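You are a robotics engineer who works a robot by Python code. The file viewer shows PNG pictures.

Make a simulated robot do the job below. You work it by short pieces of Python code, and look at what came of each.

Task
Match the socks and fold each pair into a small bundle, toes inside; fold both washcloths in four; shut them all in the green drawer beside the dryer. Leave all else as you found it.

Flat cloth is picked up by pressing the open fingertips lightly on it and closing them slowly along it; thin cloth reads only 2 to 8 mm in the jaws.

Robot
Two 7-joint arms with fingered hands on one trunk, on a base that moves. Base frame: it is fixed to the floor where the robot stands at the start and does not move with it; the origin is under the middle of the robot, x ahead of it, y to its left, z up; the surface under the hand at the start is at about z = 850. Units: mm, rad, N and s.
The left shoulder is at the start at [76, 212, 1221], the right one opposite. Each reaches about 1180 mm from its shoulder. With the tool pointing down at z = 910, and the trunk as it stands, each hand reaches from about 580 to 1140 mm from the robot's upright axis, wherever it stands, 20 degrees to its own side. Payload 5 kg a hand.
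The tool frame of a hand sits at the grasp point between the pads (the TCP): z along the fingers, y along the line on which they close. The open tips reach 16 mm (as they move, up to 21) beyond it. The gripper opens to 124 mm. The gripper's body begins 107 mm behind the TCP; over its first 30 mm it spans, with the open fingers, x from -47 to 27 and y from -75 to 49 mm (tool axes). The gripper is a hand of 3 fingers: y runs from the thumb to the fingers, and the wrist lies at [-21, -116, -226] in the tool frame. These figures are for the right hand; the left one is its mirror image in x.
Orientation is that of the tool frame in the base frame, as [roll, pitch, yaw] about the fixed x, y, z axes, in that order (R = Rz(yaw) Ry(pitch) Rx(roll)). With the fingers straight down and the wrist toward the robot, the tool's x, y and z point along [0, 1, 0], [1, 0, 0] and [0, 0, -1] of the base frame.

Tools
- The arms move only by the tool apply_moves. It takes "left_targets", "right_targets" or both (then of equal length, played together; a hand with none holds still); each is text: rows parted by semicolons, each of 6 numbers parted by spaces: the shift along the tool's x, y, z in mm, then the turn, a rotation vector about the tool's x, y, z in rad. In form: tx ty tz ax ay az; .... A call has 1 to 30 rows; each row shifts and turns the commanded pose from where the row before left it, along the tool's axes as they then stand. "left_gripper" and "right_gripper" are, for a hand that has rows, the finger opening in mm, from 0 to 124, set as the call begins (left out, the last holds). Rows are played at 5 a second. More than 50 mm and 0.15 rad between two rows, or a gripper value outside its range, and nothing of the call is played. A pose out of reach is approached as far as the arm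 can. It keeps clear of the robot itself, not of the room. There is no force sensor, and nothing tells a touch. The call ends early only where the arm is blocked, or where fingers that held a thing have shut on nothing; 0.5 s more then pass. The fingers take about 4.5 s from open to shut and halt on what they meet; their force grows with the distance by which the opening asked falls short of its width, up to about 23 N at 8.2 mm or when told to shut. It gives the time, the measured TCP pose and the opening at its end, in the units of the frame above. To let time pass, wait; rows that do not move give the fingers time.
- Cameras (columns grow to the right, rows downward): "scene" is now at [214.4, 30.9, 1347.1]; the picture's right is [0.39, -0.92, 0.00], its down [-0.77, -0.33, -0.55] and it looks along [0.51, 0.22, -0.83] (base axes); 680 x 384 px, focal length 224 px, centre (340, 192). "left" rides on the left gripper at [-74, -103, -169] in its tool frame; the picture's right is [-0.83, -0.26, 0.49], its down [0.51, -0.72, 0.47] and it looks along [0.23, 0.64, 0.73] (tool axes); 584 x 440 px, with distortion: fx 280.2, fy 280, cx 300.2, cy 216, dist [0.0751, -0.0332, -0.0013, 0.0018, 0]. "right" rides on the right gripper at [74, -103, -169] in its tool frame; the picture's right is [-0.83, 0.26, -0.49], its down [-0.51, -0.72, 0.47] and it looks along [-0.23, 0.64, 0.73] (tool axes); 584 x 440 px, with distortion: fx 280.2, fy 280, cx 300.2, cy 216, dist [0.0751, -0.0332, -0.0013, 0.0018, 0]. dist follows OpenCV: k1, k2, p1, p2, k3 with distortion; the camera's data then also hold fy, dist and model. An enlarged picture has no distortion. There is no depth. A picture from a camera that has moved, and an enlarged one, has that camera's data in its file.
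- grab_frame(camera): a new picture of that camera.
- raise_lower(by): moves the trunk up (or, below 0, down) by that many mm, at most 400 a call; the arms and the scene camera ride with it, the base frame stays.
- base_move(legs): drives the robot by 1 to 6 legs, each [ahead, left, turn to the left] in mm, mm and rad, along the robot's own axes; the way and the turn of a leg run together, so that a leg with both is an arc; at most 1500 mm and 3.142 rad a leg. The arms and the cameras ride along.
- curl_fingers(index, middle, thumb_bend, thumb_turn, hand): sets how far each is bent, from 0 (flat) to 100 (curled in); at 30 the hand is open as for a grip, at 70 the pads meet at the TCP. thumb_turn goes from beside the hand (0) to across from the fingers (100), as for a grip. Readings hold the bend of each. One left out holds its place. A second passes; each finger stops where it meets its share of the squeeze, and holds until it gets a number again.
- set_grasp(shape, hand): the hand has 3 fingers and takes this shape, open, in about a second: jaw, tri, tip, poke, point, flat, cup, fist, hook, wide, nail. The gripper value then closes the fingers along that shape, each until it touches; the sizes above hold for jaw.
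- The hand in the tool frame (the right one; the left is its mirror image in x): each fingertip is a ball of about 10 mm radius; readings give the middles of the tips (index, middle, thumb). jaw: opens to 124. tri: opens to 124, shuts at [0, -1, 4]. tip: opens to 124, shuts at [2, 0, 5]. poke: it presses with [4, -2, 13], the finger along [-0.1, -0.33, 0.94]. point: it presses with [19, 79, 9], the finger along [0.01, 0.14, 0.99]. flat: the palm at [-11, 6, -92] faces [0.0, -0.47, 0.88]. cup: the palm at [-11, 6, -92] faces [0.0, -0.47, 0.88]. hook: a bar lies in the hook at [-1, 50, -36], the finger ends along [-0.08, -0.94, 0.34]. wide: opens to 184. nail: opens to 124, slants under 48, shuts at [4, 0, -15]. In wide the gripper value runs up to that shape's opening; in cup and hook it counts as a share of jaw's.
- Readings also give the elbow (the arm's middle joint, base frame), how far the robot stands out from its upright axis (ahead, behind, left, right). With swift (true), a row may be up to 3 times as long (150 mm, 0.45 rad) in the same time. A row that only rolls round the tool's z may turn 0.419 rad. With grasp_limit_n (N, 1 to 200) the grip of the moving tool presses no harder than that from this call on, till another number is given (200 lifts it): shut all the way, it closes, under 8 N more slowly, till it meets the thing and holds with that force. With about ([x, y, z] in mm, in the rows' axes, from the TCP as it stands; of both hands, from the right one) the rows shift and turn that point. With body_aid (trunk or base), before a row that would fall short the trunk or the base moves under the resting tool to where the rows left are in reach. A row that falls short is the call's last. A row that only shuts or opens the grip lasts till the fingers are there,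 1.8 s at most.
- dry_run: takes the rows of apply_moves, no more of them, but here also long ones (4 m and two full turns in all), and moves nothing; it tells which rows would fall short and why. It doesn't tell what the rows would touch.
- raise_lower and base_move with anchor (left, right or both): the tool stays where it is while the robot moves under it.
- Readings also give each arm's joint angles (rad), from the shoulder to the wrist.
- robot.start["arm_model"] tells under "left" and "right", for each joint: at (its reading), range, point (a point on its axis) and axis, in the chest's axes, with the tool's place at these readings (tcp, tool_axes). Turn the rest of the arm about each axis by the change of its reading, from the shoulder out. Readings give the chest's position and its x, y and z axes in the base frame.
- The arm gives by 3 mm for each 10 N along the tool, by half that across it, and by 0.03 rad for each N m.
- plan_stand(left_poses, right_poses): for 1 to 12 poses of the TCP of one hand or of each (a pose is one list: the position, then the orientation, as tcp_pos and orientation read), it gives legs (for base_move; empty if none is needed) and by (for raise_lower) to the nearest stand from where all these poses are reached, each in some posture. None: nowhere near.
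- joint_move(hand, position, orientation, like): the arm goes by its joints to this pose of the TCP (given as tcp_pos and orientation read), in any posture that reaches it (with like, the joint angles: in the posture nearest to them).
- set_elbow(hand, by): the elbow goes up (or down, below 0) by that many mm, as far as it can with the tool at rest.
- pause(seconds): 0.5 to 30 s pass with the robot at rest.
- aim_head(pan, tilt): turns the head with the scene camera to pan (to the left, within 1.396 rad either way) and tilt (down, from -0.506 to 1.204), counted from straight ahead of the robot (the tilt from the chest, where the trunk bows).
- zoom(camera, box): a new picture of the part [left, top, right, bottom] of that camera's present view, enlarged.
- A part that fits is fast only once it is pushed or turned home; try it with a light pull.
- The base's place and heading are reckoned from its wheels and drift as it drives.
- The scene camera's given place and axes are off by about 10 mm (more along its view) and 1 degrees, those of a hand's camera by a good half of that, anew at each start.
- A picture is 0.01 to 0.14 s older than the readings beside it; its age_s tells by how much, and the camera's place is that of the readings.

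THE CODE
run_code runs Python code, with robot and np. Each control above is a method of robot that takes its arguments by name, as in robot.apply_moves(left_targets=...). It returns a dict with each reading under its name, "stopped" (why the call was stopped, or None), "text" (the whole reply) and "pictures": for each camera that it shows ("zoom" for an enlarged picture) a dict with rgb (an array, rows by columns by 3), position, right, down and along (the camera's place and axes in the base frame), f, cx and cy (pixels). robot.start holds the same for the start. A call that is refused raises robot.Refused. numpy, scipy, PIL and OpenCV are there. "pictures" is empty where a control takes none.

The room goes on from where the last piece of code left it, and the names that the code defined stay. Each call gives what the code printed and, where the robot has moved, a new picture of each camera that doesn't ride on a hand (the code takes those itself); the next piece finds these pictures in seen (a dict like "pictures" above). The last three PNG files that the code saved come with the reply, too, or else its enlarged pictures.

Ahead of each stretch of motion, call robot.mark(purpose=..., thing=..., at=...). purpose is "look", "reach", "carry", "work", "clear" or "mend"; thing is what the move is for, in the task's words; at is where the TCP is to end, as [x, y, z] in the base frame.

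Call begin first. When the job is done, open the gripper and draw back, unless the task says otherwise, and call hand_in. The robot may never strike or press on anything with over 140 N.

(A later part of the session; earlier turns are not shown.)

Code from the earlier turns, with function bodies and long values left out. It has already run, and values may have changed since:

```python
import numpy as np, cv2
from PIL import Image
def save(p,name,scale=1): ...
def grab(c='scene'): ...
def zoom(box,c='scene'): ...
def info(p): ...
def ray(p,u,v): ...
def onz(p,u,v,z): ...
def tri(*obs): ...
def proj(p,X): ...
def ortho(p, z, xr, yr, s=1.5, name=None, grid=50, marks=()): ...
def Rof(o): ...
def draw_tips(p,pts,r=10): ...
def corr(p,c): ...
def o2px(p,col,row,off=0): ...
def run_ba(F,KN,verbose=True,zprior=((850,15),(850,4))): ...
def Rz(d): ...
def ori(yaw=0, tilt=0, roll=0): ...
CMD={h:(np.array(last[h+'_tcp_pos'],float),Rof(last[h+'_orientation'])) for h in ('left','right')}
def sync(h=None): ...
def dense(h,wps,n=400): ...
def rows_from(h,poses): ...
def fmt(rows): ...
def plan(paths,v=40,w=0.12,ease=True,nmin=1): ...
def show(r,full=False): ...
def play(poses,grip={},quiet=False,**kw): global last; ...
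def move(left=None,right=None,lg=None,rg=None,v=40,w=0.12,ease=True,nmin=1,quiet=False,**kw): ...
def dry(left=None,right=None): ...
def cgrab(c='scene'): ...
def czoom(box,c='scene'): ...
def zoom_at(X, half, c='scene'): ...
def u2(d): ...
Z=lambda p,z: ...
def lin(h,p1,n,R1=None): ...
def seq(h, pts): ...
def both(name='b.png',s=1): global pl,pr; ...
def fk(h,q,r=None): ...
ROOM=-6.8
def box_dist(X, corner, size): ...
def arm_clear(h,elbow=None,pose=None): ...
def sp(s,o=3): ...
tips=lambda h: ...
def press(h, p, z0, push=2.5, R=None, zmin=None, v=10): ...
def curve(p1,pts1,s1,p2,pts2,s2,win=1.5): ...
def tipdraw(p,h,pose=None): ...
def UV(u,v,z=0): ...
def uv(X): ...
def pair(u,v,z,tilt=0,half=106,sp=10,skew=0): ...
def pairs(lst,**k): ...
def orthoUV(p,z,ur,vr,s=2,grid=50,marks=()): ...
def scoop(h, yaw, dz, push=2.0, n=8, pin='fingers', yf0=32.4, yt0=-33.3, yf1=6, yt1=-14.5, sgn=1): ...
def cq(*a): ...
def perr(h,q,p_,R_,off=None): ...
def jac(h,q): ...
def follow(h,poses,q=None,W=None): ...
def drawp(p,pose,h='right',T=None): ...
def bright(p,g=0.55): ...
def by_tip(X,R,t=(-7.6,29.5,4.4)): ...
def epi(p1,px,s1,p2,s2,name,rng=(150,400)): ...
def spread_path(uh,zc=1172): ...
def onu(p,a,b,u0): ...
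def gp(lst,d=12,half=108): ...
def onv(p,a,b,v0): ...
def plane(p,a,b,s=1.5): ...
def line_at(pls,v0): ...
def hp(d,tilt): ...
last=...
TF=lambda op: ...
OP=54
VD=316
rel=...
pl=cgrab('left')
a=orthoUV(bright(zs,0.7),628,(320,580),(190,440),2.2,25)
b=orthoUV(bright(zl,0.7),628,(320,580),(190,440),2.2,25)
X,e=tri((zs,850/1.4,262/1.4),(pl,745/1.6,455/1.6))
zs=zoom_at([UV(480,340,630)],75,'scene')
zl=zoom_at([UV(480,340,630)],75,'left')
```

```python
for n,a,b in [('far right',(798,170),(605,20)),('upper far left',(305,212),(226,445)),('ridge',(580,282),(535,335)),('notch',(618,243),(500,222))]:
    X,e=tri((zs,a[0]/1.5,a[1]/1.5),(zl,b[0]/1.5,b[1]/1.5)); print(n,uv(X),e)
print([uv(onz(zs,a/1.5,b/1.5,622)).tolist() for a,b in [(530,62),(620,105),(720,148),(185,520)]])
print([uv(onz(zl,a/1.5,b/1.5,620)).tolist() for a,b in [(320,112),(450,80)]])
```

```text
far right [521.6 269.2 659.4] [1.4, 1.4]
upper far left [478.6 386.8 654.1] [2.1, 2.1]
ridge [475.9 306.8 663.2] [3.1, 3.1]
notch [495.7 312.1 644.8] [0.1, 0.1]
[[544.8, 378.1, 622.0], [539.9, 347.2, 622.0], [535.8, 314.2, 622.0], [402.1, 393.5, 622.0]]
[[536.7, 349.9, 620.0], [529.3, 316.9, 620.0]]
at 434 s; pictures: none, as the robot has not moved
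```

```python
def two_tip(F,T,op,roll=0):
    # pose that puts the middle of the fingertips at F and the thumb toward T
    F=np.array(F);T=np.array(T); d=F-T; yaw=np.degrees(np.arctan2(d[1],d[0])); t=np.degrees(np.arctan2(d[2],np.hypot(d[0],d[1])))
    R=ori(yaw,t,roll); return (F-R@np.array([1.5,op/2+10.3,4.5]),R)
VF=352
F0=UV(551,VF-2,624); T0=UV(456,VF+2,642)
a=two_tip(F0+[0,0,45],T0+[0,0,45],76); b=two_tip(F0,T0,76)
dry(left=[a,b])
robot.mark(purpose='mend',thing='pink washcloth, square its layers',at=b[0].tolist())
r=move(left=[a,b],lg=76,v=12,w=0.06); print([uv(t).tolist() for t in tips('left')],arm_clear('left'))
zs=zoom_at([UV(470,330,630)],110,'scene'); save(bright(zs,0.7),'zs.png',1.4)
zl=zoom_at([UV(490,340,630)],95,'left'); save(bright(zl,0.7),'zl.png',1.4)
```

```text
every row is in reach
left fingertips at the last pose, as now bent (base frame): [[564.0, 276.0, 628.0], [568.0, 299.0, 628.0], [516.0, 293.0, 638.0]]
t=438.0 stopped=None
 l: [542.3, 289.4, 637.2] err [-0.0, 1.1, -0.2] [0.001, -0.003, -0.0] open 73.0 tips [[-9.4, 47.4, 4.6], [14.9, 48.0, 5.5], [0.4, -49.4, 4.2]] elb [228.9, 413.1, 1238.1]
 r: [635.2, -760.2, 1080.4] err [0.8, 0.3, 0.4] [-0.0, -0.001, -0.004] open 27.2 tips [[9.4, 22.6, 5.3], [-14.6, 22.9, 3.9], [0.1, -24.1, 4.0]] elb [83.2, -885.9, 1119.8]
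  ! left joints allow a turn about the tool's z of: [0.0, -2.967]
[[549.5, 340.3, 623.8], [550.9, 364.5, 622.8], [455.0, 354.0, 642.3]] {'washer': 143, 'cab': 152, 'dryer': 375, 'sink': 970, 'shelf': 1295}
at 438 s; pictures: scene, zs.png, zl.png
```

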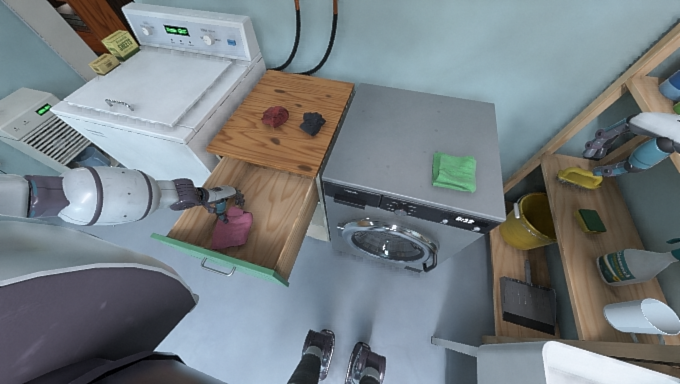

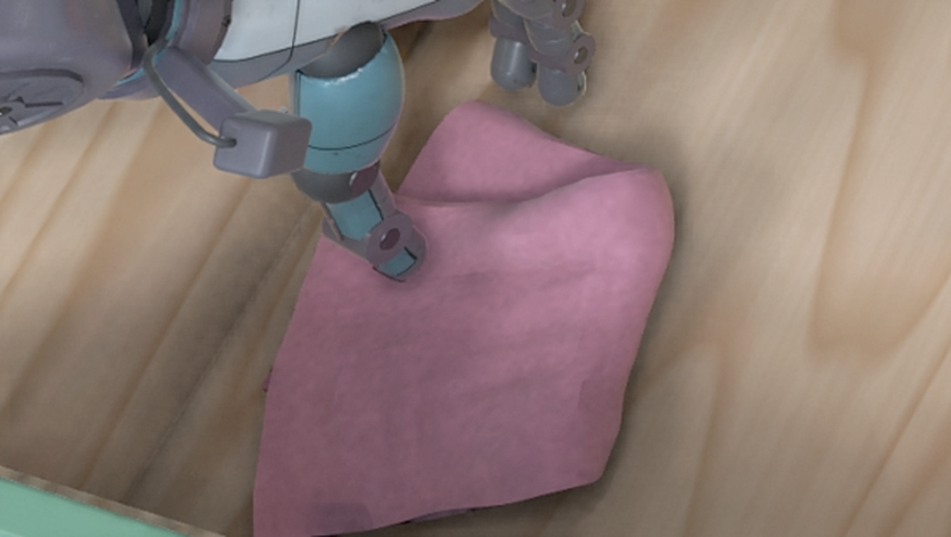

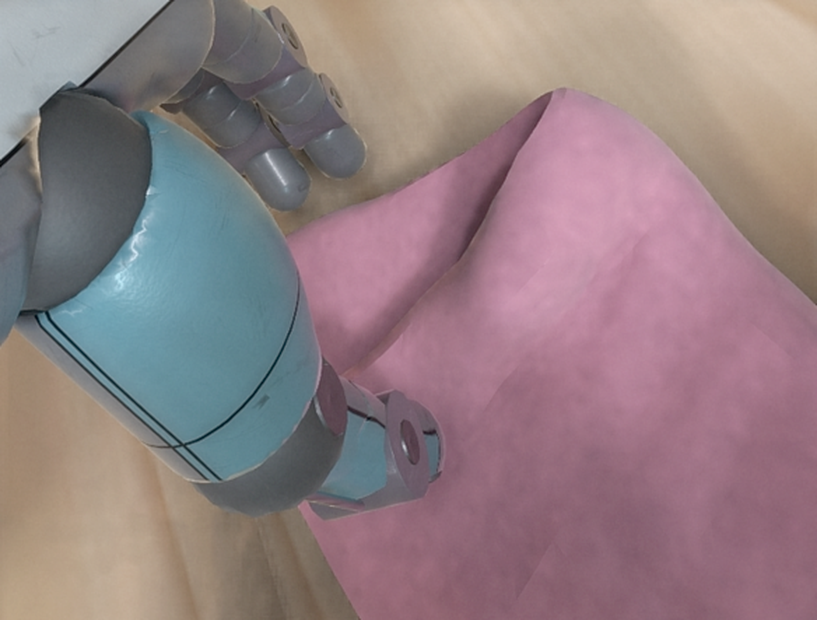

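```python
poses=[]
for i in range(1,11):
    fo=min(1,max(0,(i-0.3)/8.9)); op=75-47*fo; D=op+21; dz=18+3*fo
    F=UV(551-4*min(1,i/3),VF-2,623.5); T=F+UV(-np.sqrt(D*D-dz*dz),4*(1-fo),dz)
    poses.append(two_tip(F,T,op))
r=play({'left':poses},{'left':28}); print([uv(t).tolist() for t in tips('left')],arm_clear('left'))
zs=zoom_at([UV(470,330,630)],110,'scene'); save(bright(zs,0.7),'zs.png',1.4)
zl=zoom_at([UV(490,330,630)],95,'left'); save(bright(zl,0.7),'zl.png',1.4)
```

```text
t=440.4 stopped=None
 l: [563.6, 284.2, 637.8] err [-0.9, 0.5, -0.2] [-0.006, -0.003, 0.001] open 18.8 tips [[-8.8, 17.5, 5.0], [15.4, 18.3, 4.6], [0.9, -20.1, 2.7]] elb [270.1, 395.8, 1216.1]
 r: [635.0, -760.1, 1080.5] err [0.6, 0.4, 0.5] [-0.0, -0.001, -0.004] open 27.2 tips [[9.4, 22.6, 5.3], [-14.6, 22.9, 3.9], [0.1, -24.1, 4.0]] elb [82.0, -885.9, 1119.9]
  ! left joints allow a turn about the tool's z of: [2.793, -2.967]
[[539.7, 340.1, 625.9], [540.6, 364.3, 625.8], [506.6, 349.9, 643.8]] {'washer': 78, 'cab': 71, 'dryer': 342, 'sink': 976, 'shelf': 1290}
at 440 s; pictures: scene, zs.png, zl.png
```

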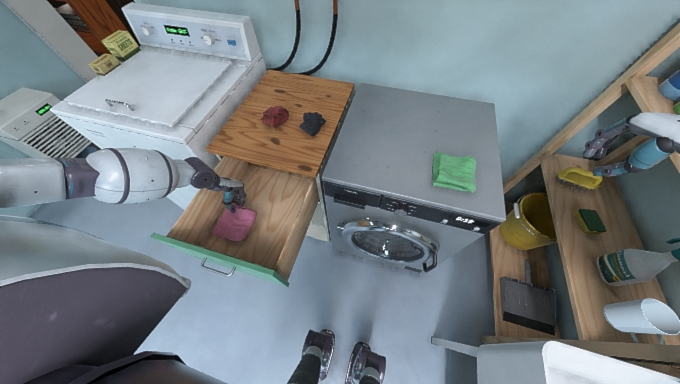

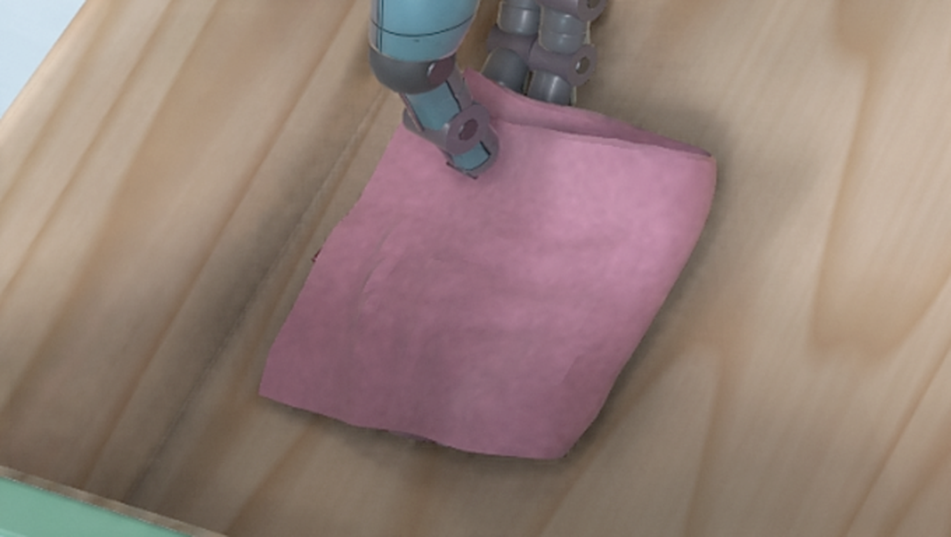

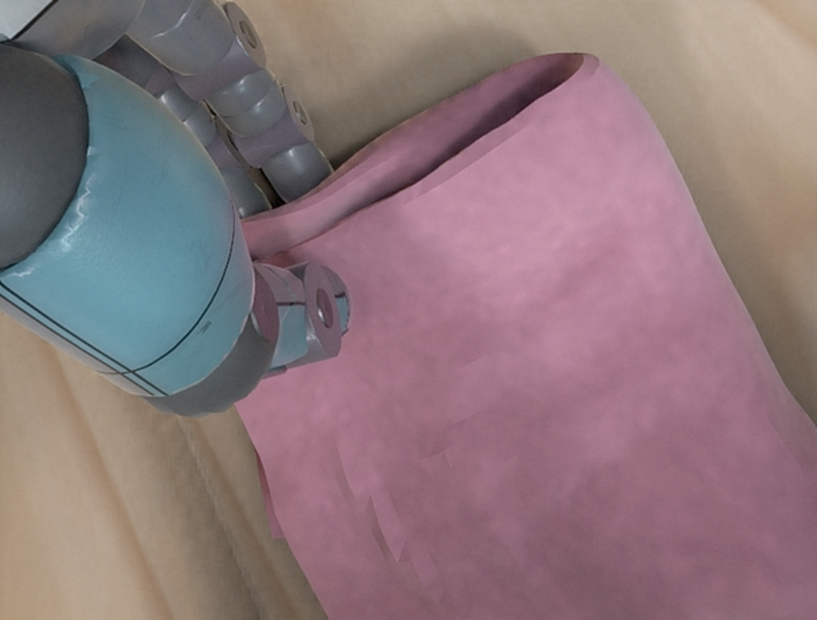

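```python
p0,R0l=CMD['left']
VG=-434
path=[(p0+UV(9,0,12),R0l),(p0+UV(12,-3,45),ori(ROOM,-22)),(UV(525,310,790),ori(ROOM,-10)),(UV(545,190,900),ori(ROOM,0)),(UV(625,-60,940),ori(ROOM,5)),(UV(700,-300,945),ori(ROOM,7,-8)),(UV(728,VG,915),ori(ROOM,7,-10))]
d_=dry(left=path)
if 'every row' in d_['text']:
    robot.mark(purpose='clear',thing='pink washcloth',at=path[1][0].tolist())
    r=move(left=path[:2],v=12,w=0.06,quiet=True)
    zp=zoom_at([UV(470,330,630)],110,'scene')
    robot.mark(purpose='reach',thing='green washcloth',at=path[-1][0].tolist())
    r=move(left=path[2:],lg=54,v=36,w=0.1); print(arm_clear('left'),last['left_joint angles'])
    zs=zoom_at([UV(470,330,630)],110,'scene'); save(bright(zs,0.7),'zs.png',1.3)
    Image.fromarray(orthoUV(bright(zs,0.7),628,(320,580),(190,440),2.2,25)).save('a.png')
    zl=zoom_at([UV(760,-450,865)],110,'left'); save(zl,'zl.png',1.4)
```

```text
every row is in reach
left fingertips at the last pose, as now bent (base frame): [[689.0, -529.0, 914.0], [692.0, -505.0, 910.0], [652.0, -515.0, 909.0]]
t=448.4 stopped=None
 l: [672.3, -516.7, 915.0] err [0.8, 0.4, 0.0] [0.003, 0.003, -0.004] open 52.5 tips [[-9.0, 36.8, 5.5], [15.3, 36.1, 5.7], [0.8, -38.2, 2.8]] elb [513.0, -0.9, 1074.0]
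 r: [635.4, -760.3, 1080.3] err [1.0, 0.2, 0.3] [-0.0, -0.001, -0.004] open 27.2 tips [[9.4, 22.6, 5.3], [-14.6, 22.9, 3.9], [0.1, -24.1, 4.0]] elb [83.2, -886.1, 1120.2]
  ! left joints allow a turn about the tool's z of: [1.396, -0.873]
{'washer': 372, 'cab': 191, 'dryer': 180, 'sink': 373, 'shelf': 546} [1.211, 0.255, -1.382, 1.819, 0.246, -1.466, 1.497]
at 448 s; pictures: scene, zs.png, a.png, zl.png
```

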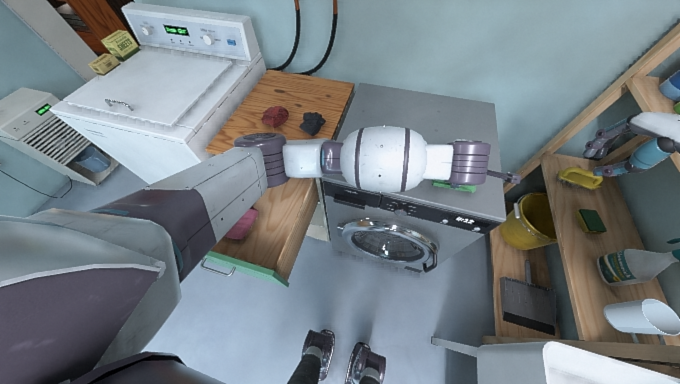

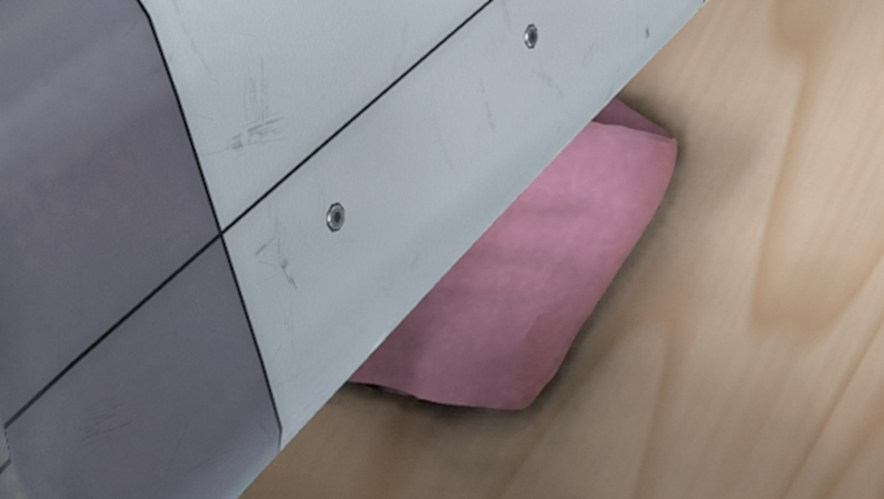

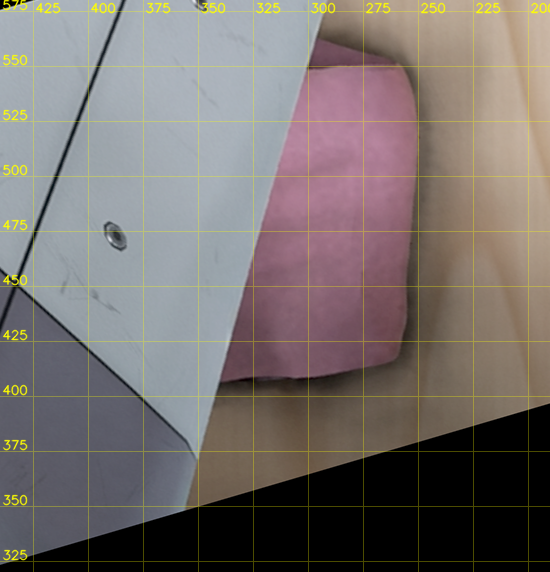

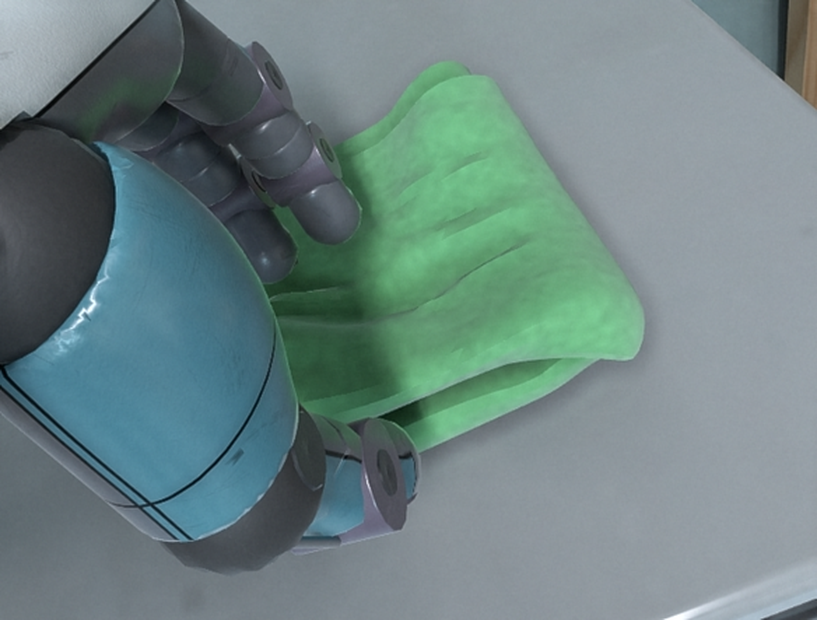

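```python
print([uv(onz(zl,a/1.4,b/1.4,858)).tolist() for a,b in [(420,450),(520,405),(630,358)]],[uv(onz(zl,a/1.4,b/1.4,878)).tolist() for a,b in [(385,412),(500,362)]], uv(onz(zl,700/1.4,608/1.4,848)))
R8=ori(ROOM,7)
UF=768
p1,_=by_tip(UV(UF,VG,886),R8,TF(OP)); p2,_=by_tip(UV(UF,VG,871),R8,TF(OP))
us=[762,750,735,718,701,686,673,663,657,654,652,652,652]; ts=[7,7,7,7,8,11,17,24,31,38,44,48,50]; zz=[0]*8+[0.2,0.7,1.2,1.7,2.2]
dry(left=[(p2,R8),by_tip(UV(686,VG,870),ori(ROOM,11),TF(OP)),by_tip(UV(652,VG,872),ori(ROOM,50,-12),TF(OP)),(UV(640,VG,915),ori(ROOM,40,-12)),(UV(640,-400,985),ori(ROOM,14,-8)),(UV(625,-100,980),ori(ROOM,8))])
robot.mark(purpose='reach',thing='green washcloth',at=p2.tolist())
r=move(left=[(p1,R8),(p2,R8)],v=10,quiet=True); print(r['left_tcp_pos'][2]-p2[2])
if r['left_tcp_pos'][2]-p2[2]<1.2:
    p2=p2-[0,0,2]; r=play({'left':[(p2,R8)]},quiet=True); print(r['left_tcp_pos'][2]-p2[2])
show(last); print([uv(t).tolist() for t in tips('left')])
zl=zoom_at([UV(750,VG,865)],90,'left'); save(zl,'zl.png',1.4)
```

```text
[[717.6, -436.6, 858.0], [719.0, -471.1, 858.0], [719.7, -507.8, 858.0]] [[723.4, -433.3, 878.0], [724.1, -471.3, 878.0]] [ 656.1 -492.3  848. ]
every row is in reach
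left fingertips at the last pose, as now bent (base frame): [[645.0, -186.0, 980.0], [647.0, -162.0, 980.0], [572.0, -168.0, 971.0]]
0.9815049811337531
2.081504981133662
t=450.5 stopped=None
 l: [674.0, -520.3, 871.3] err [0.5, 0.6, 2.1] [-0.007, -0.002, -0.0] open 54.2 tips [[-8.1, 36.9, 5.4], [14.6, 36.0, 5.0], [0.8, -38.2, 2.8]] elb [515.1, -39.1, 1072.1]
 r: [634.8, -759.9, 1080.5] err [0.4, 0.6, 0.5] [-0.0, -0.001, -0.004] open 27.2 tips [[9.4, 22.6, 5.3], [-14.6, 22.9, 3.9], [0.1, -24.1, 4.0]] elb [82.8, -886.0, 1118.9]
  ! left joints allow a turn about the tool's z of: [4.189, -1.571]
[[768.2, -444.9, 870.7], [767.2, -422.2, 871.0], [693.3, -436.0, 863.6]]
at 451 s; pictures: scene, zl.png
```

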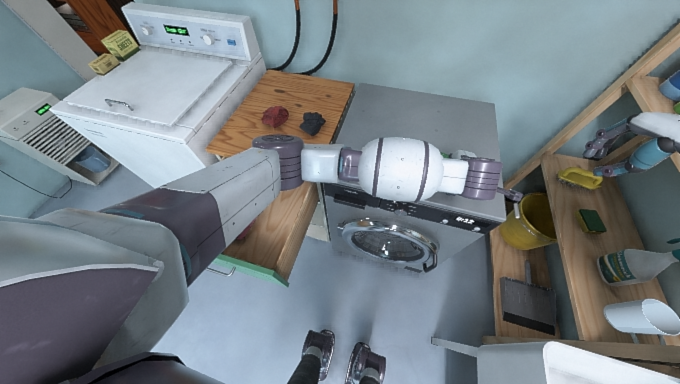

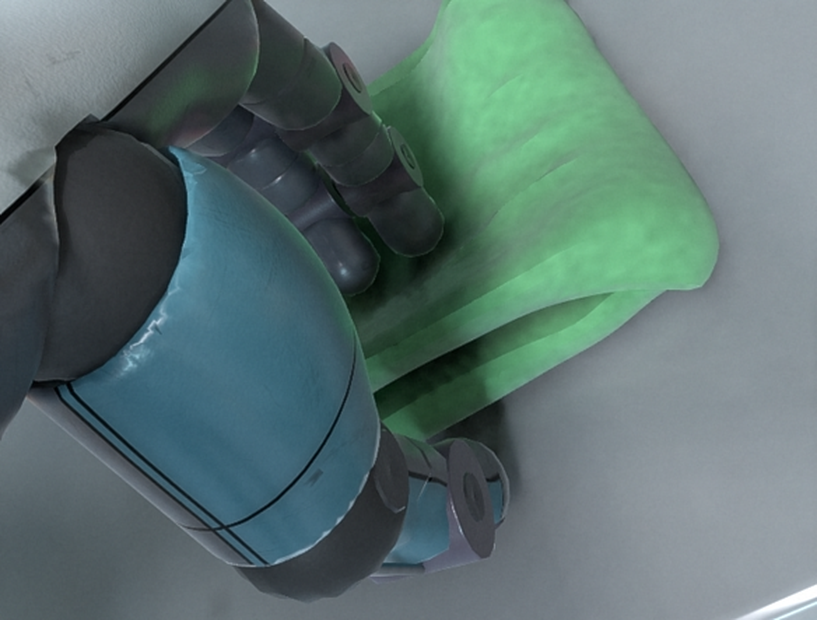

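```python
robot.mark(purpose='reach',thing='green washcloth, draw it over the edge',at=UV(628,VG,850).tolist())
def rl(t): return -12*max(0,(t-11)/39)
poses=[by_tip(UV(u_+(3 if i>3 else 0),VG,869.2+z_),ori(ROOM,t_,rl(t_)),TF(OP)) for i,(u_,t_,z_) in enumerate(zip(us,ts,zz))]
r=play({'left':poses}); print([uv(t).tolist() for t in tips('left')],arm_clear('left'),last['left_joint angles'])
zl=zoom_at([UV(650,VG,860)],90,'left'); save(zl,'zl.png',1.4)
zs=zoom_at([UV(670,VG-15,860)],130,'scene'); save(zs,'zs.png',1.4)
```

```text
t=453.4 stopped=None
 l: [570.8, -506.7, 847.9] err [0.0, 0.9, 1.6] [-0.002, 0.0, -0.0] open 54.0 tips [[-8.3, 35.9, 5.3], [16.5, 36.0, 5.1], [0.8, -38.2, 2.8]] elb [470.9, -6.0, 1020.0]
 r: [635.1, -759.9, 1080.5] err [0.7, 0.6, 0.5] [-0.0, -0.001, -0.004] open 27.2 tips [[9.4, 22.6, 5.3], [-14.6, 22.9, 3.9], [0.1, -24.1, 4.0]] elb [83.0, -886.0, 1120.3]
  ! left joints allow a turn about the tool's z of: [5.585, -2.443]
[[652.5, -444.7, 873.2], [656.3, -420.4, 870.1], [604.5, -435.4, 816.7]] {'washer': 381, 'cab': 174, 'dryer': 145, 'sink': 226, 'shelf': 552} [1.108, 0.23, -1.913, 1.826, -0.778, -1.644, 1.929]
at 454 s; pictures: scene, zl.png, zs.png
```

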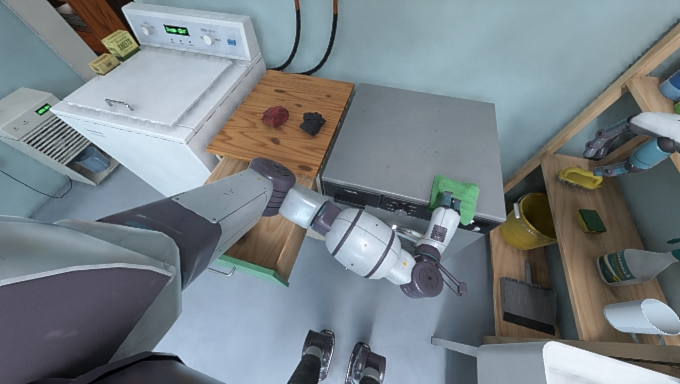

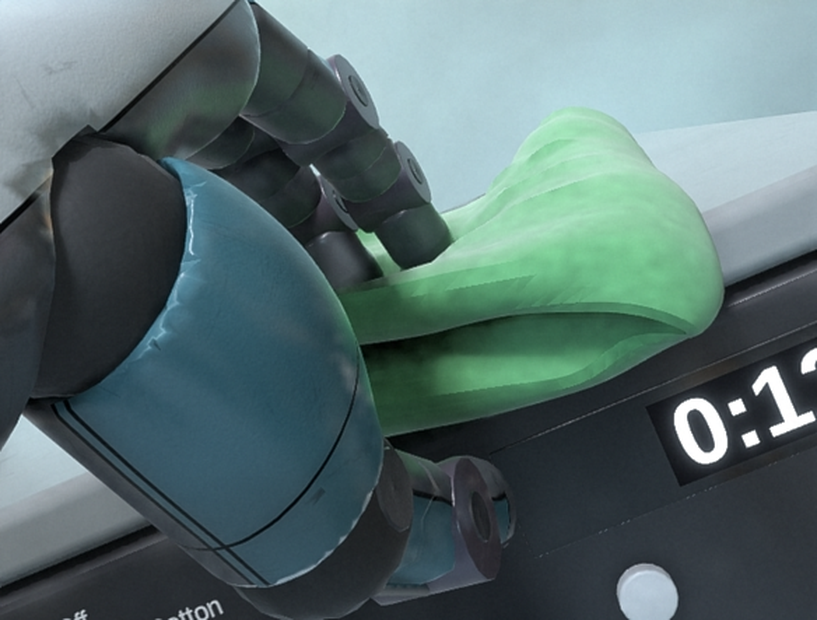

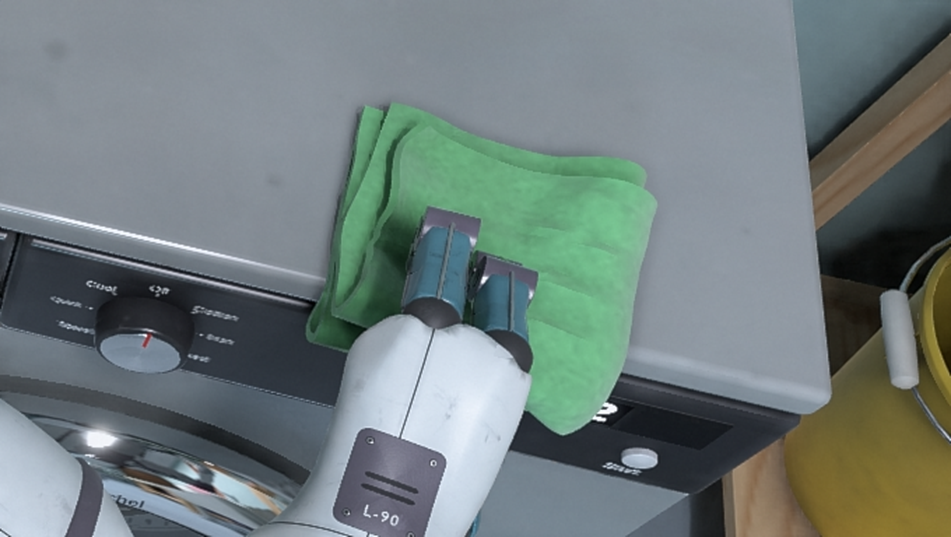

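```python
R50=ori(ROOM,50,-12); poses=[]
for i in range(1,13):
    fo=min(1,max(0,(i-0.3)/9.5)); X=UV(655-3*min(1,i/8),VG,871.5+9*min(1,i/9))
    poses.append(by_tip(X,R50,(3.5,37.3+(11-37.3)*fo,4.8)))
r=play({'left':poses},{'left':0},grasp_limit_n=8); print(uv(CMD['left'][0]),[uv(t).tolist() for t in tips('left')])
zl=zoom_at([UV(650,VG,870)],80,'left'); save(zl,'zl.png',1.4)
VD=168
carry=[(UV(645,VG,918),ori(ROOM,38,-10)),(UV(645,-390,985),ori(ROOM,12,-5)),(UV(610,-120,975),ori(ROOM,-3)),(UV(520,90,945),ori(ROOM,-20)),(UV(400,VD,850),ori(ROOM,-33))]
layd=[(UV(388,VD,765),ori(ROOM,-35)),(UV(398,VD,726),ori(ROOM,-37)),(UV(432,VD,702),ori(ROOM,-41)),(UV(464,VD,674),ori(ROOM,-46)),(UV(484,VD,640),ori(ROOM,-50))]
dry(left=carry+layd+[(UV(545,VD,648),ori(ROOM,-32))])
```

```text
t=456.6 stopped=None
 l: [585.4, -507.8, 875.3] err [0.8, 1.4, -0.3] [-0.002, 0.0, -0.0] open 6.8 tips [[-9.2, 11.5, 4.5], [15.0, 9.4, 6.3], [-0.3, -22.6, 3.5]] elb [483.0, -2.1, 1032.9]
 r: [635.4, -760.1, 1080.4] err [1.0, 0.4, 0.4] [-0.0, -0.001, -0.004] open 27.2 tips [[9.4, 22.6, 5.3], [-14.6, 22.9, 3.9], [0.1, -24.1, 4.0]] elb [82.8, -886.0, 1119.1]
  ! left joints allow a turn about the tool's z of: [2.618, -2.443]
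[ 640.8 -436.4  875.6] [[650.7, -444.8, 882.5], [654.5, -421.5, 876.6], [629.5, -435.9, 855.8]]
every row is in reach
left fingertips at the last pose, as now bent (base frame): [[567.0, 93.0, 638.0], [567.0, 117.0, 638.0], [541.0, 105.0, 656.0]]
at 457 s; pictures: scene, zl.png
```

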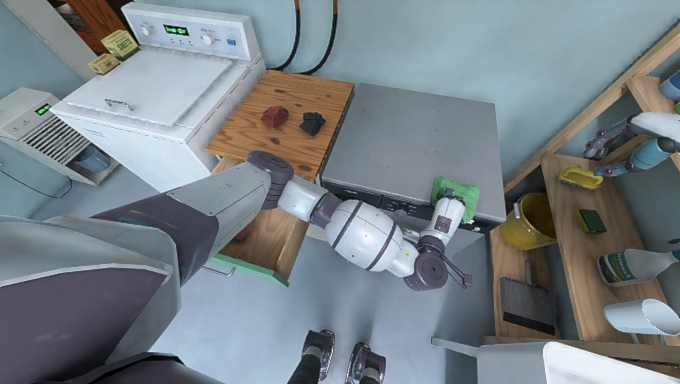

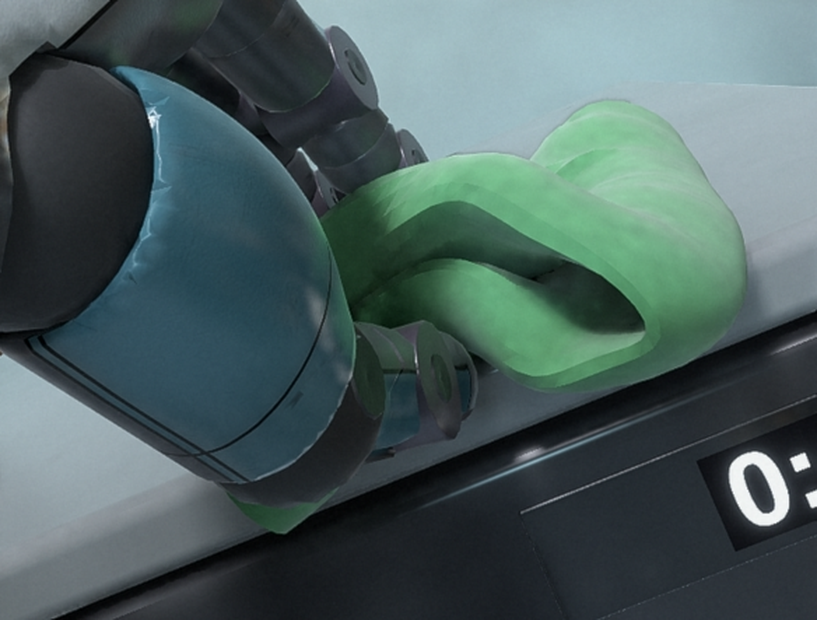

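```python
robot.mark(purpose='carry',thing='green washcloth',at=layd[-1][0].tolist())
r=move(left=carry,v=26,w=0.085); print(arm_clear('left'))
zs=zoom_at([UV(400,VD,850),UV(400,VD,650)],140,'scene'); save(bright(zs,0.8),'zs.png',1.4)
pl=cgrab('left'); save(bright(pl,0.8),'l.png',1.6)
```

```text
t=465.4 stopped=None
 l: [416.9, 120.4, 849.1] err [-0.2, 0.9, -0.9] [-0.002, 0.002, -0.0] open 1.5 tips [[-9.1, 6.4, 4.3], [16.5, 5.7, 4.3], [1.0, -24.8, 4.6]] elb [199.1, 430.9, 1324.9]
 r: [635.2, -760.3, 1080.2] err [0.8, 0.2, 0.2] [-0.0, -0.001, -0.004] open 27.2 tips [[9.4, 22.6, 5.3], [-14.6, 22.9, 3.9], [0.1, -24.1, 4.0]] elb [83.0, -886.1, 1119.1]
  ! left joints allow a turn about the tool's z of: [3.84, -2.094]
{'washer': 311, 'cab': 274, 'dryer': 320, 'sink': 811, 'shelf': 1109}
at 466 s; pictures: scene, zs.png, l.png
```

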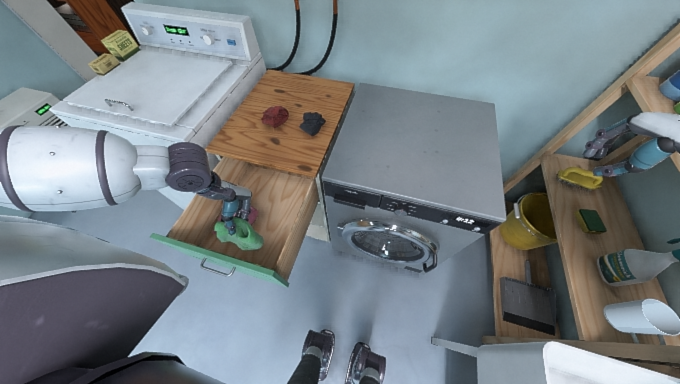

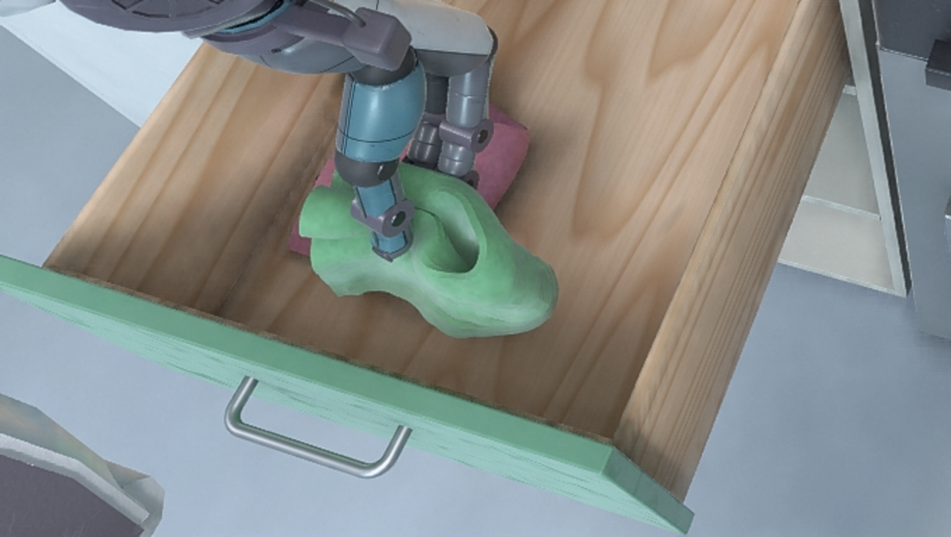

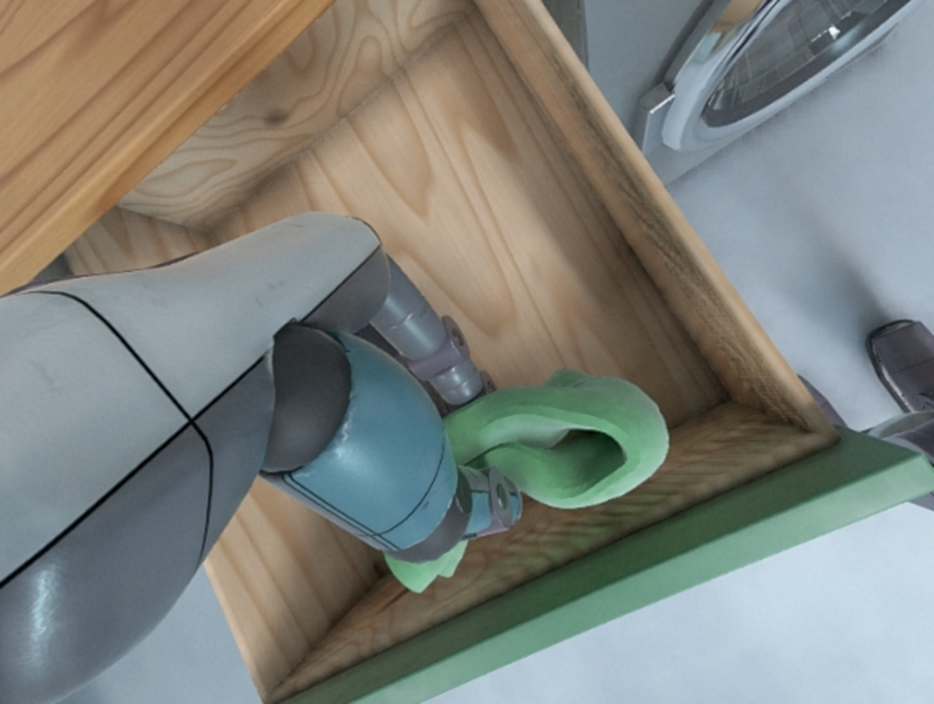

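```python
VD=163
layd=[(UV(394,VD,765),ori(ROOM,-35)),(UV(404,VD,724),ori(ROOM,-37)),(UV(438,VD,700),ori(ROOM,-41)),(UV(468,VD,672),ori(ROOM,-46)),(UV(486,VD,639),ori(ROOM,-49))]
r=move(left=layd,v=14,w=0.08); print(arm_clear('left'))
zs=zoom_at([UV(440,VD+30,640)],130,'scene'); save(bright(zs,0.8),'zs.png',1.4)
pl=cgrab('left'); save(bright(pl,0.8),'l.png',1.6)
```

```text
t=472.9 stopped=None
 l: [501.7, 105.2, 638.0] err [-0.2, 0.9, -1.0] [-0.002, -0.001, 0.0] open 1.5 tips [[-9.1, 6.4, 4.3], [16.5, 5.7, 4.3], [1.0, -24.8, 4.6]] elb [332.8, 342.0, 1148.0]
 r: [635.2, -760.3, 1080.3] err [0.8, 0.2, 0.3] [-0.0, -0.001, -0.004] open 27.2 tips [[9.4, 22.6, 5.3], [-14.6, 22.9, 3.9], [0.1, -24.1, 4.0]] elb [83.0, -886.1, 1119.1]
  ! left joints allow a turn about the tool's z of: [2.269, -2.967]
{'washer': 182, 'cab': 8, 'dryer': 146, 'sink': 808, 'shelf': 1104}
at 473 s; pictures: scene, zs.png, l.png
```

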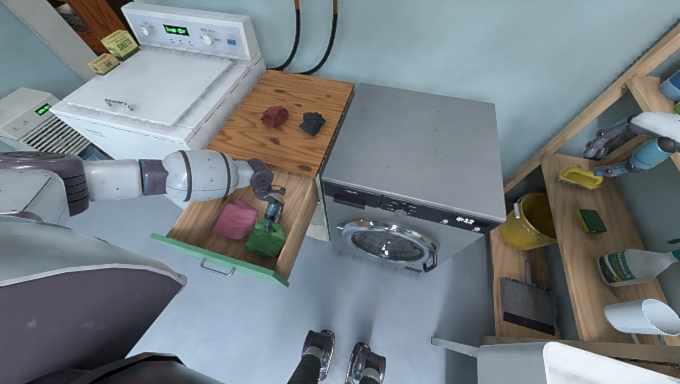

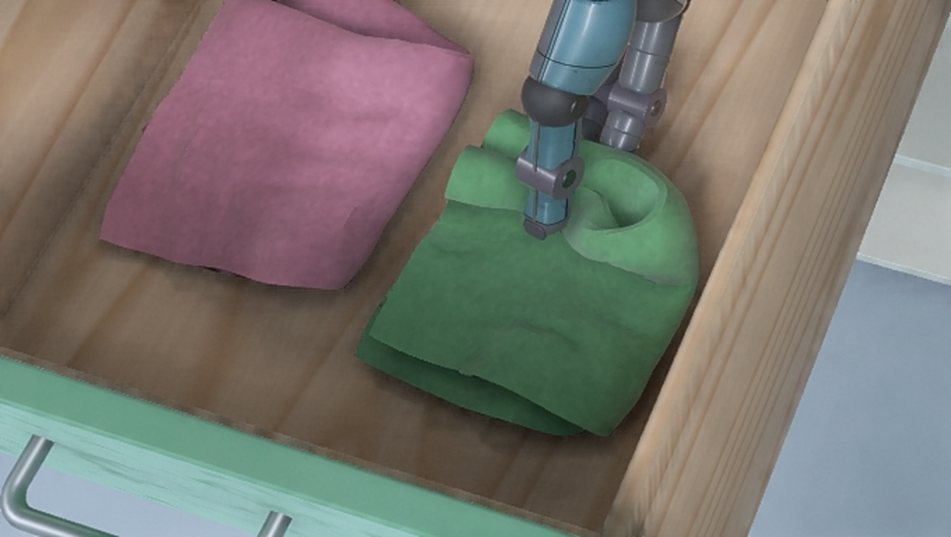

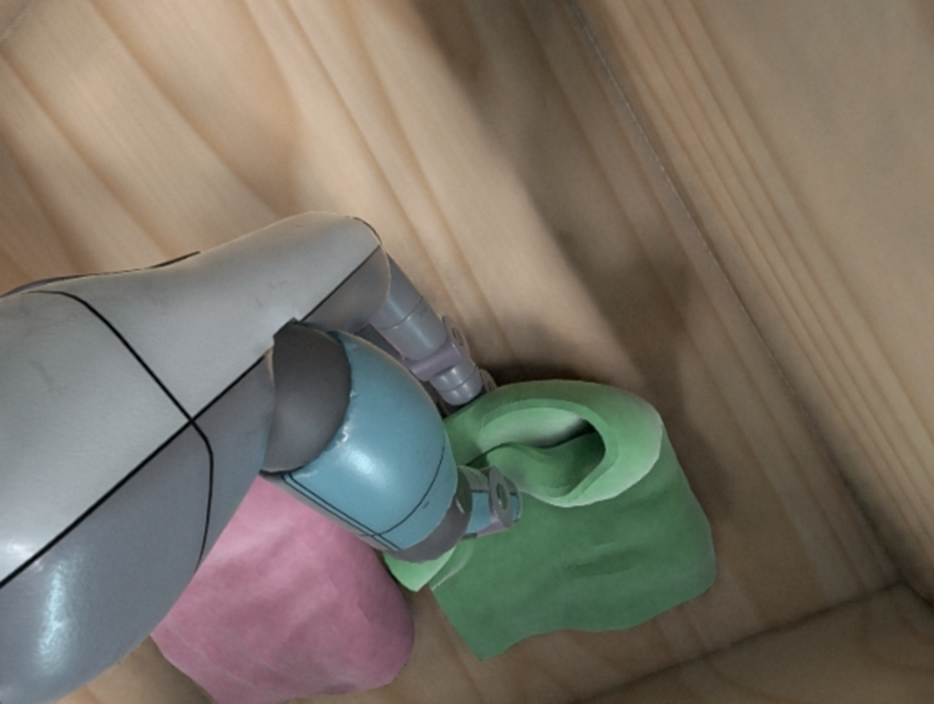

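```python
rel=seq('left',[(UV(490,VD,643),2,ori(ROOM,-47)),(UV(500,VD,645),2,ori(ROOM,-43)),(UV(520,VD,645),2,ori(ROOM,-38)),(UV(544,VD,648),2,ori(ROOM,-31)),(UV(554,VD,678),2,ori(ROOM,-26)),(UV(540,VD,740),2,ori(ROOM,-20)),(UV(535,VD,790),2,ori(ROOM,-14))])
robot.mark(purpose='clear',thing='green washcloth',at=rel[-1][0].tolist())
r=play({'left':rel},{'left':26},grasp_limit_n=200); print(arm_clear('left'))
zs=zoom_at([UV(470,240,630)],175,'scene'); save(bright(zs,0.8),'zs.png',1.5)
pl=cgrab('left'); save(bright(pl,0.8),'l.png',1.6)
Image.fromarray(orthoUV(bright(zs,0.7),630,(330,600),(30,440),2.2,25)).save('a.png')
```

```text
t=476.3 stopped=None
 l: [550.2, 99.3, 789.1] err [-0.3, 0.8, -0.9] [0.0, -0.004, 0.0] open 26.2 tips [[-8.9, 23.7, 3.9], [14.3, 23.4, 5.1], [-0.3, -24.1, 4.1]] elb [244.1, 415.0, 1262.0]
 r: [635.4, -760.2, 1080.1] err [1.0, 0.3, 0.1] [-0.0, -0.001, -0.004] open 27.2 tips [[9.4, 22.6, 5.3], [-14.6, 22.9, 3.9], [0.1, -24.1, 4.0]] elb [83.0, -886.1, 1119.1]
  ! left joints allow a turn about the tool's z of: [3.665, -2.094]
{'washer': 269, 'cab': 191, 'dryer': 250, 'sink': 799, 'shelf': 1104}
at 476 s; pictures: scene, zs.png, l.png, a.png
```

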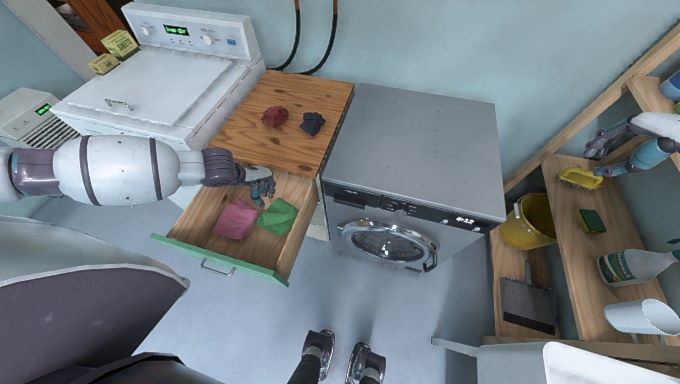

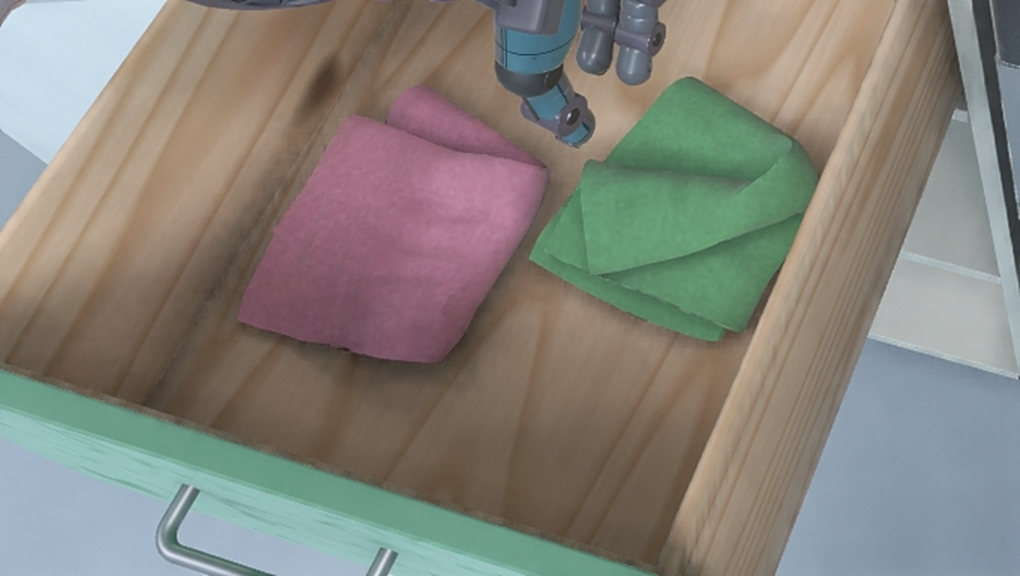

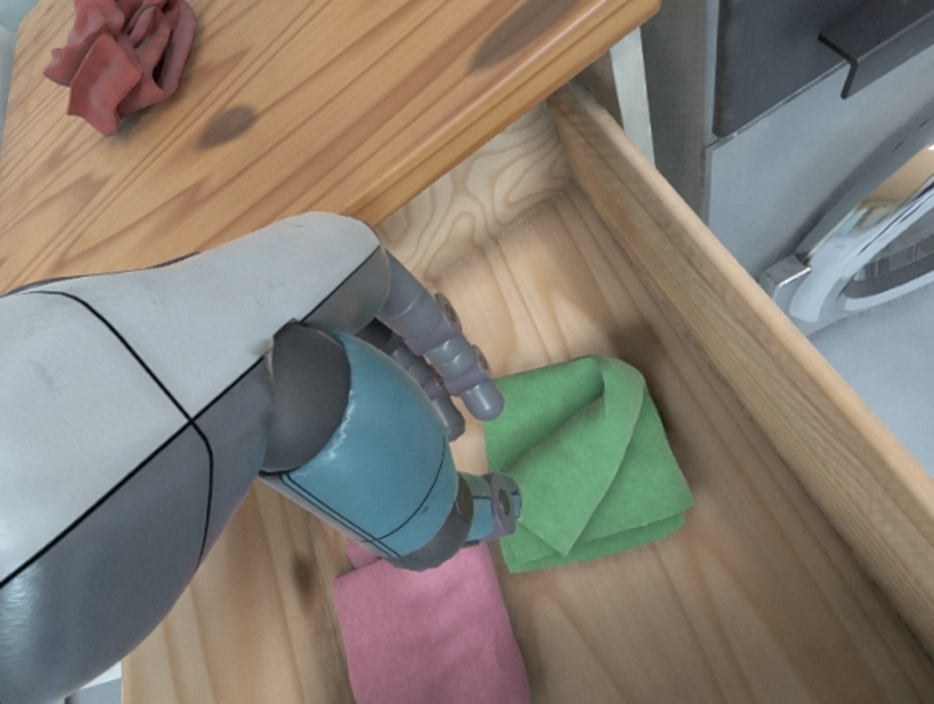

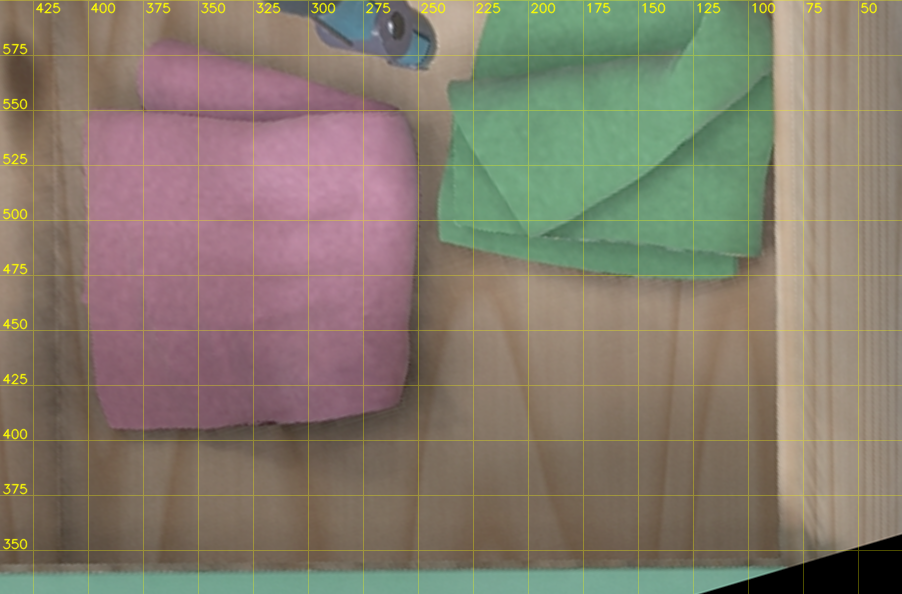

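```python
zs=zoom_at([UV(555,160,630)],100,'scene'); save(bright(zs,0.65),'zs.png',1.5)
zl=zoom_at([UV(555,155,630)],95,'left'); save(bright(zl,0.65),'zl.png',1.5)
```

```text
at 476 s; pictures: zs.png, zl.png
```

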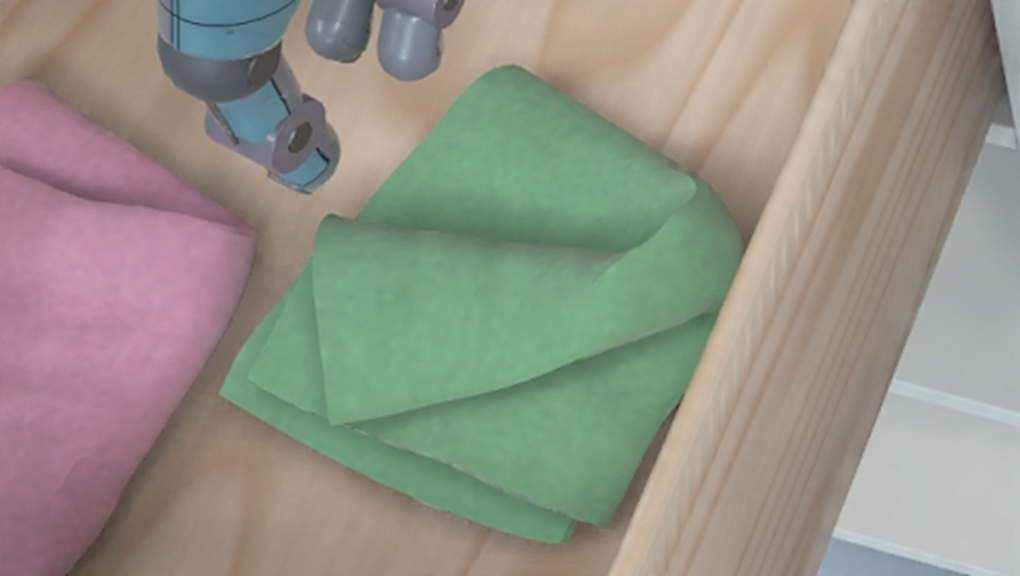

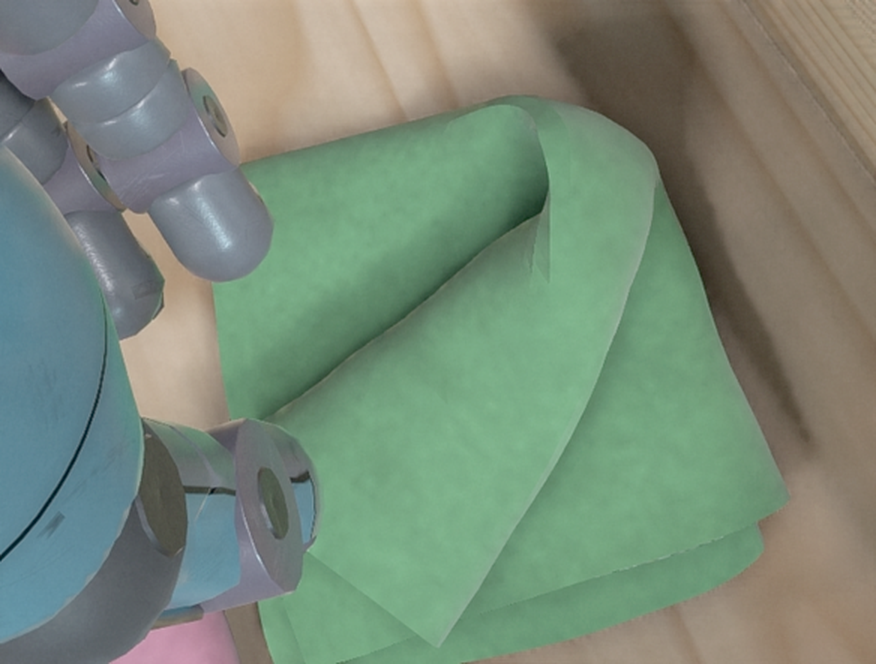

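```python
for n,a,b in [('flap corner',(332,423),(440,646)),('near right',(608,525),(788,497)),('far right',(695,185),(520,107)),('notch',(640,247),(545,210)),('near right low',(566,541),(760,555))]:
    X,e=tri((zs,a[0]/1.5,a[1]/1.5),(zl,b[0]/1.5,b[1]/1.5)); print(n,uv(X),e)
fe=cq(zs,[(332,423),(420,406),(520,382),(610,348),(712,312)],1.5,zl,[(440,646),(500,555),(560,455),(605,360),(640,265),(655,180)],1.5,2)
hg=cq(zs,[(400,226),(480,235),(560,245),(630,248)],1.5,zl,[(272,415),(340,368),(420,305),(490,245),(545,210)],1.5,2)
print('far edge',[uv(onz(zs,a/1.5,b/1.5,625)).tolist() for a,b in [(505,66),(600,118),(680,168)]],[uv(onz(zl,a/1.5,b/1.5,625)).tolist() for a,b in [(245,162),(400,120)]])
print('hinge left',uv(onz(zs,325/1.5,216/1.5,640)))
```

```text
flap corner [483.8 184.4 658.4] [0.2, 0.2]
near right [483.6  94.8 631.2] [1.5, 1.5]
far right [593.1 102.7 664.6] [1.8, 1.8]
notch [564.6 109.7 669.4] [1.7, 1.7]
near right low [474.8 107.3 629. ] [2.1, 2.1]
[[483.8, 184.4, 658.4], [497.4, 159.7, 657.9], [514.7, 132.3, 657.0], [533.3, 108.1, 659.0], [559.9, 85.5, 645.8]]
[[549.3, 187.7, 673.5], [553.0, 159.4, 675.7], [560.0, 135.8, 668.0], [561.9, 109.8, 675.9]]
far edge [[638.4, 204.0, 625.0], [628.1, 161.6, 625.0], [617.2, 125.8, 625.0]] [[633.3, 188.0, 625.0], [619.6, 137.8, 625.0]]
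hinge left [558.6 231.3 640. ]
at 476 s; pictures: none, as the robot has not moved
```

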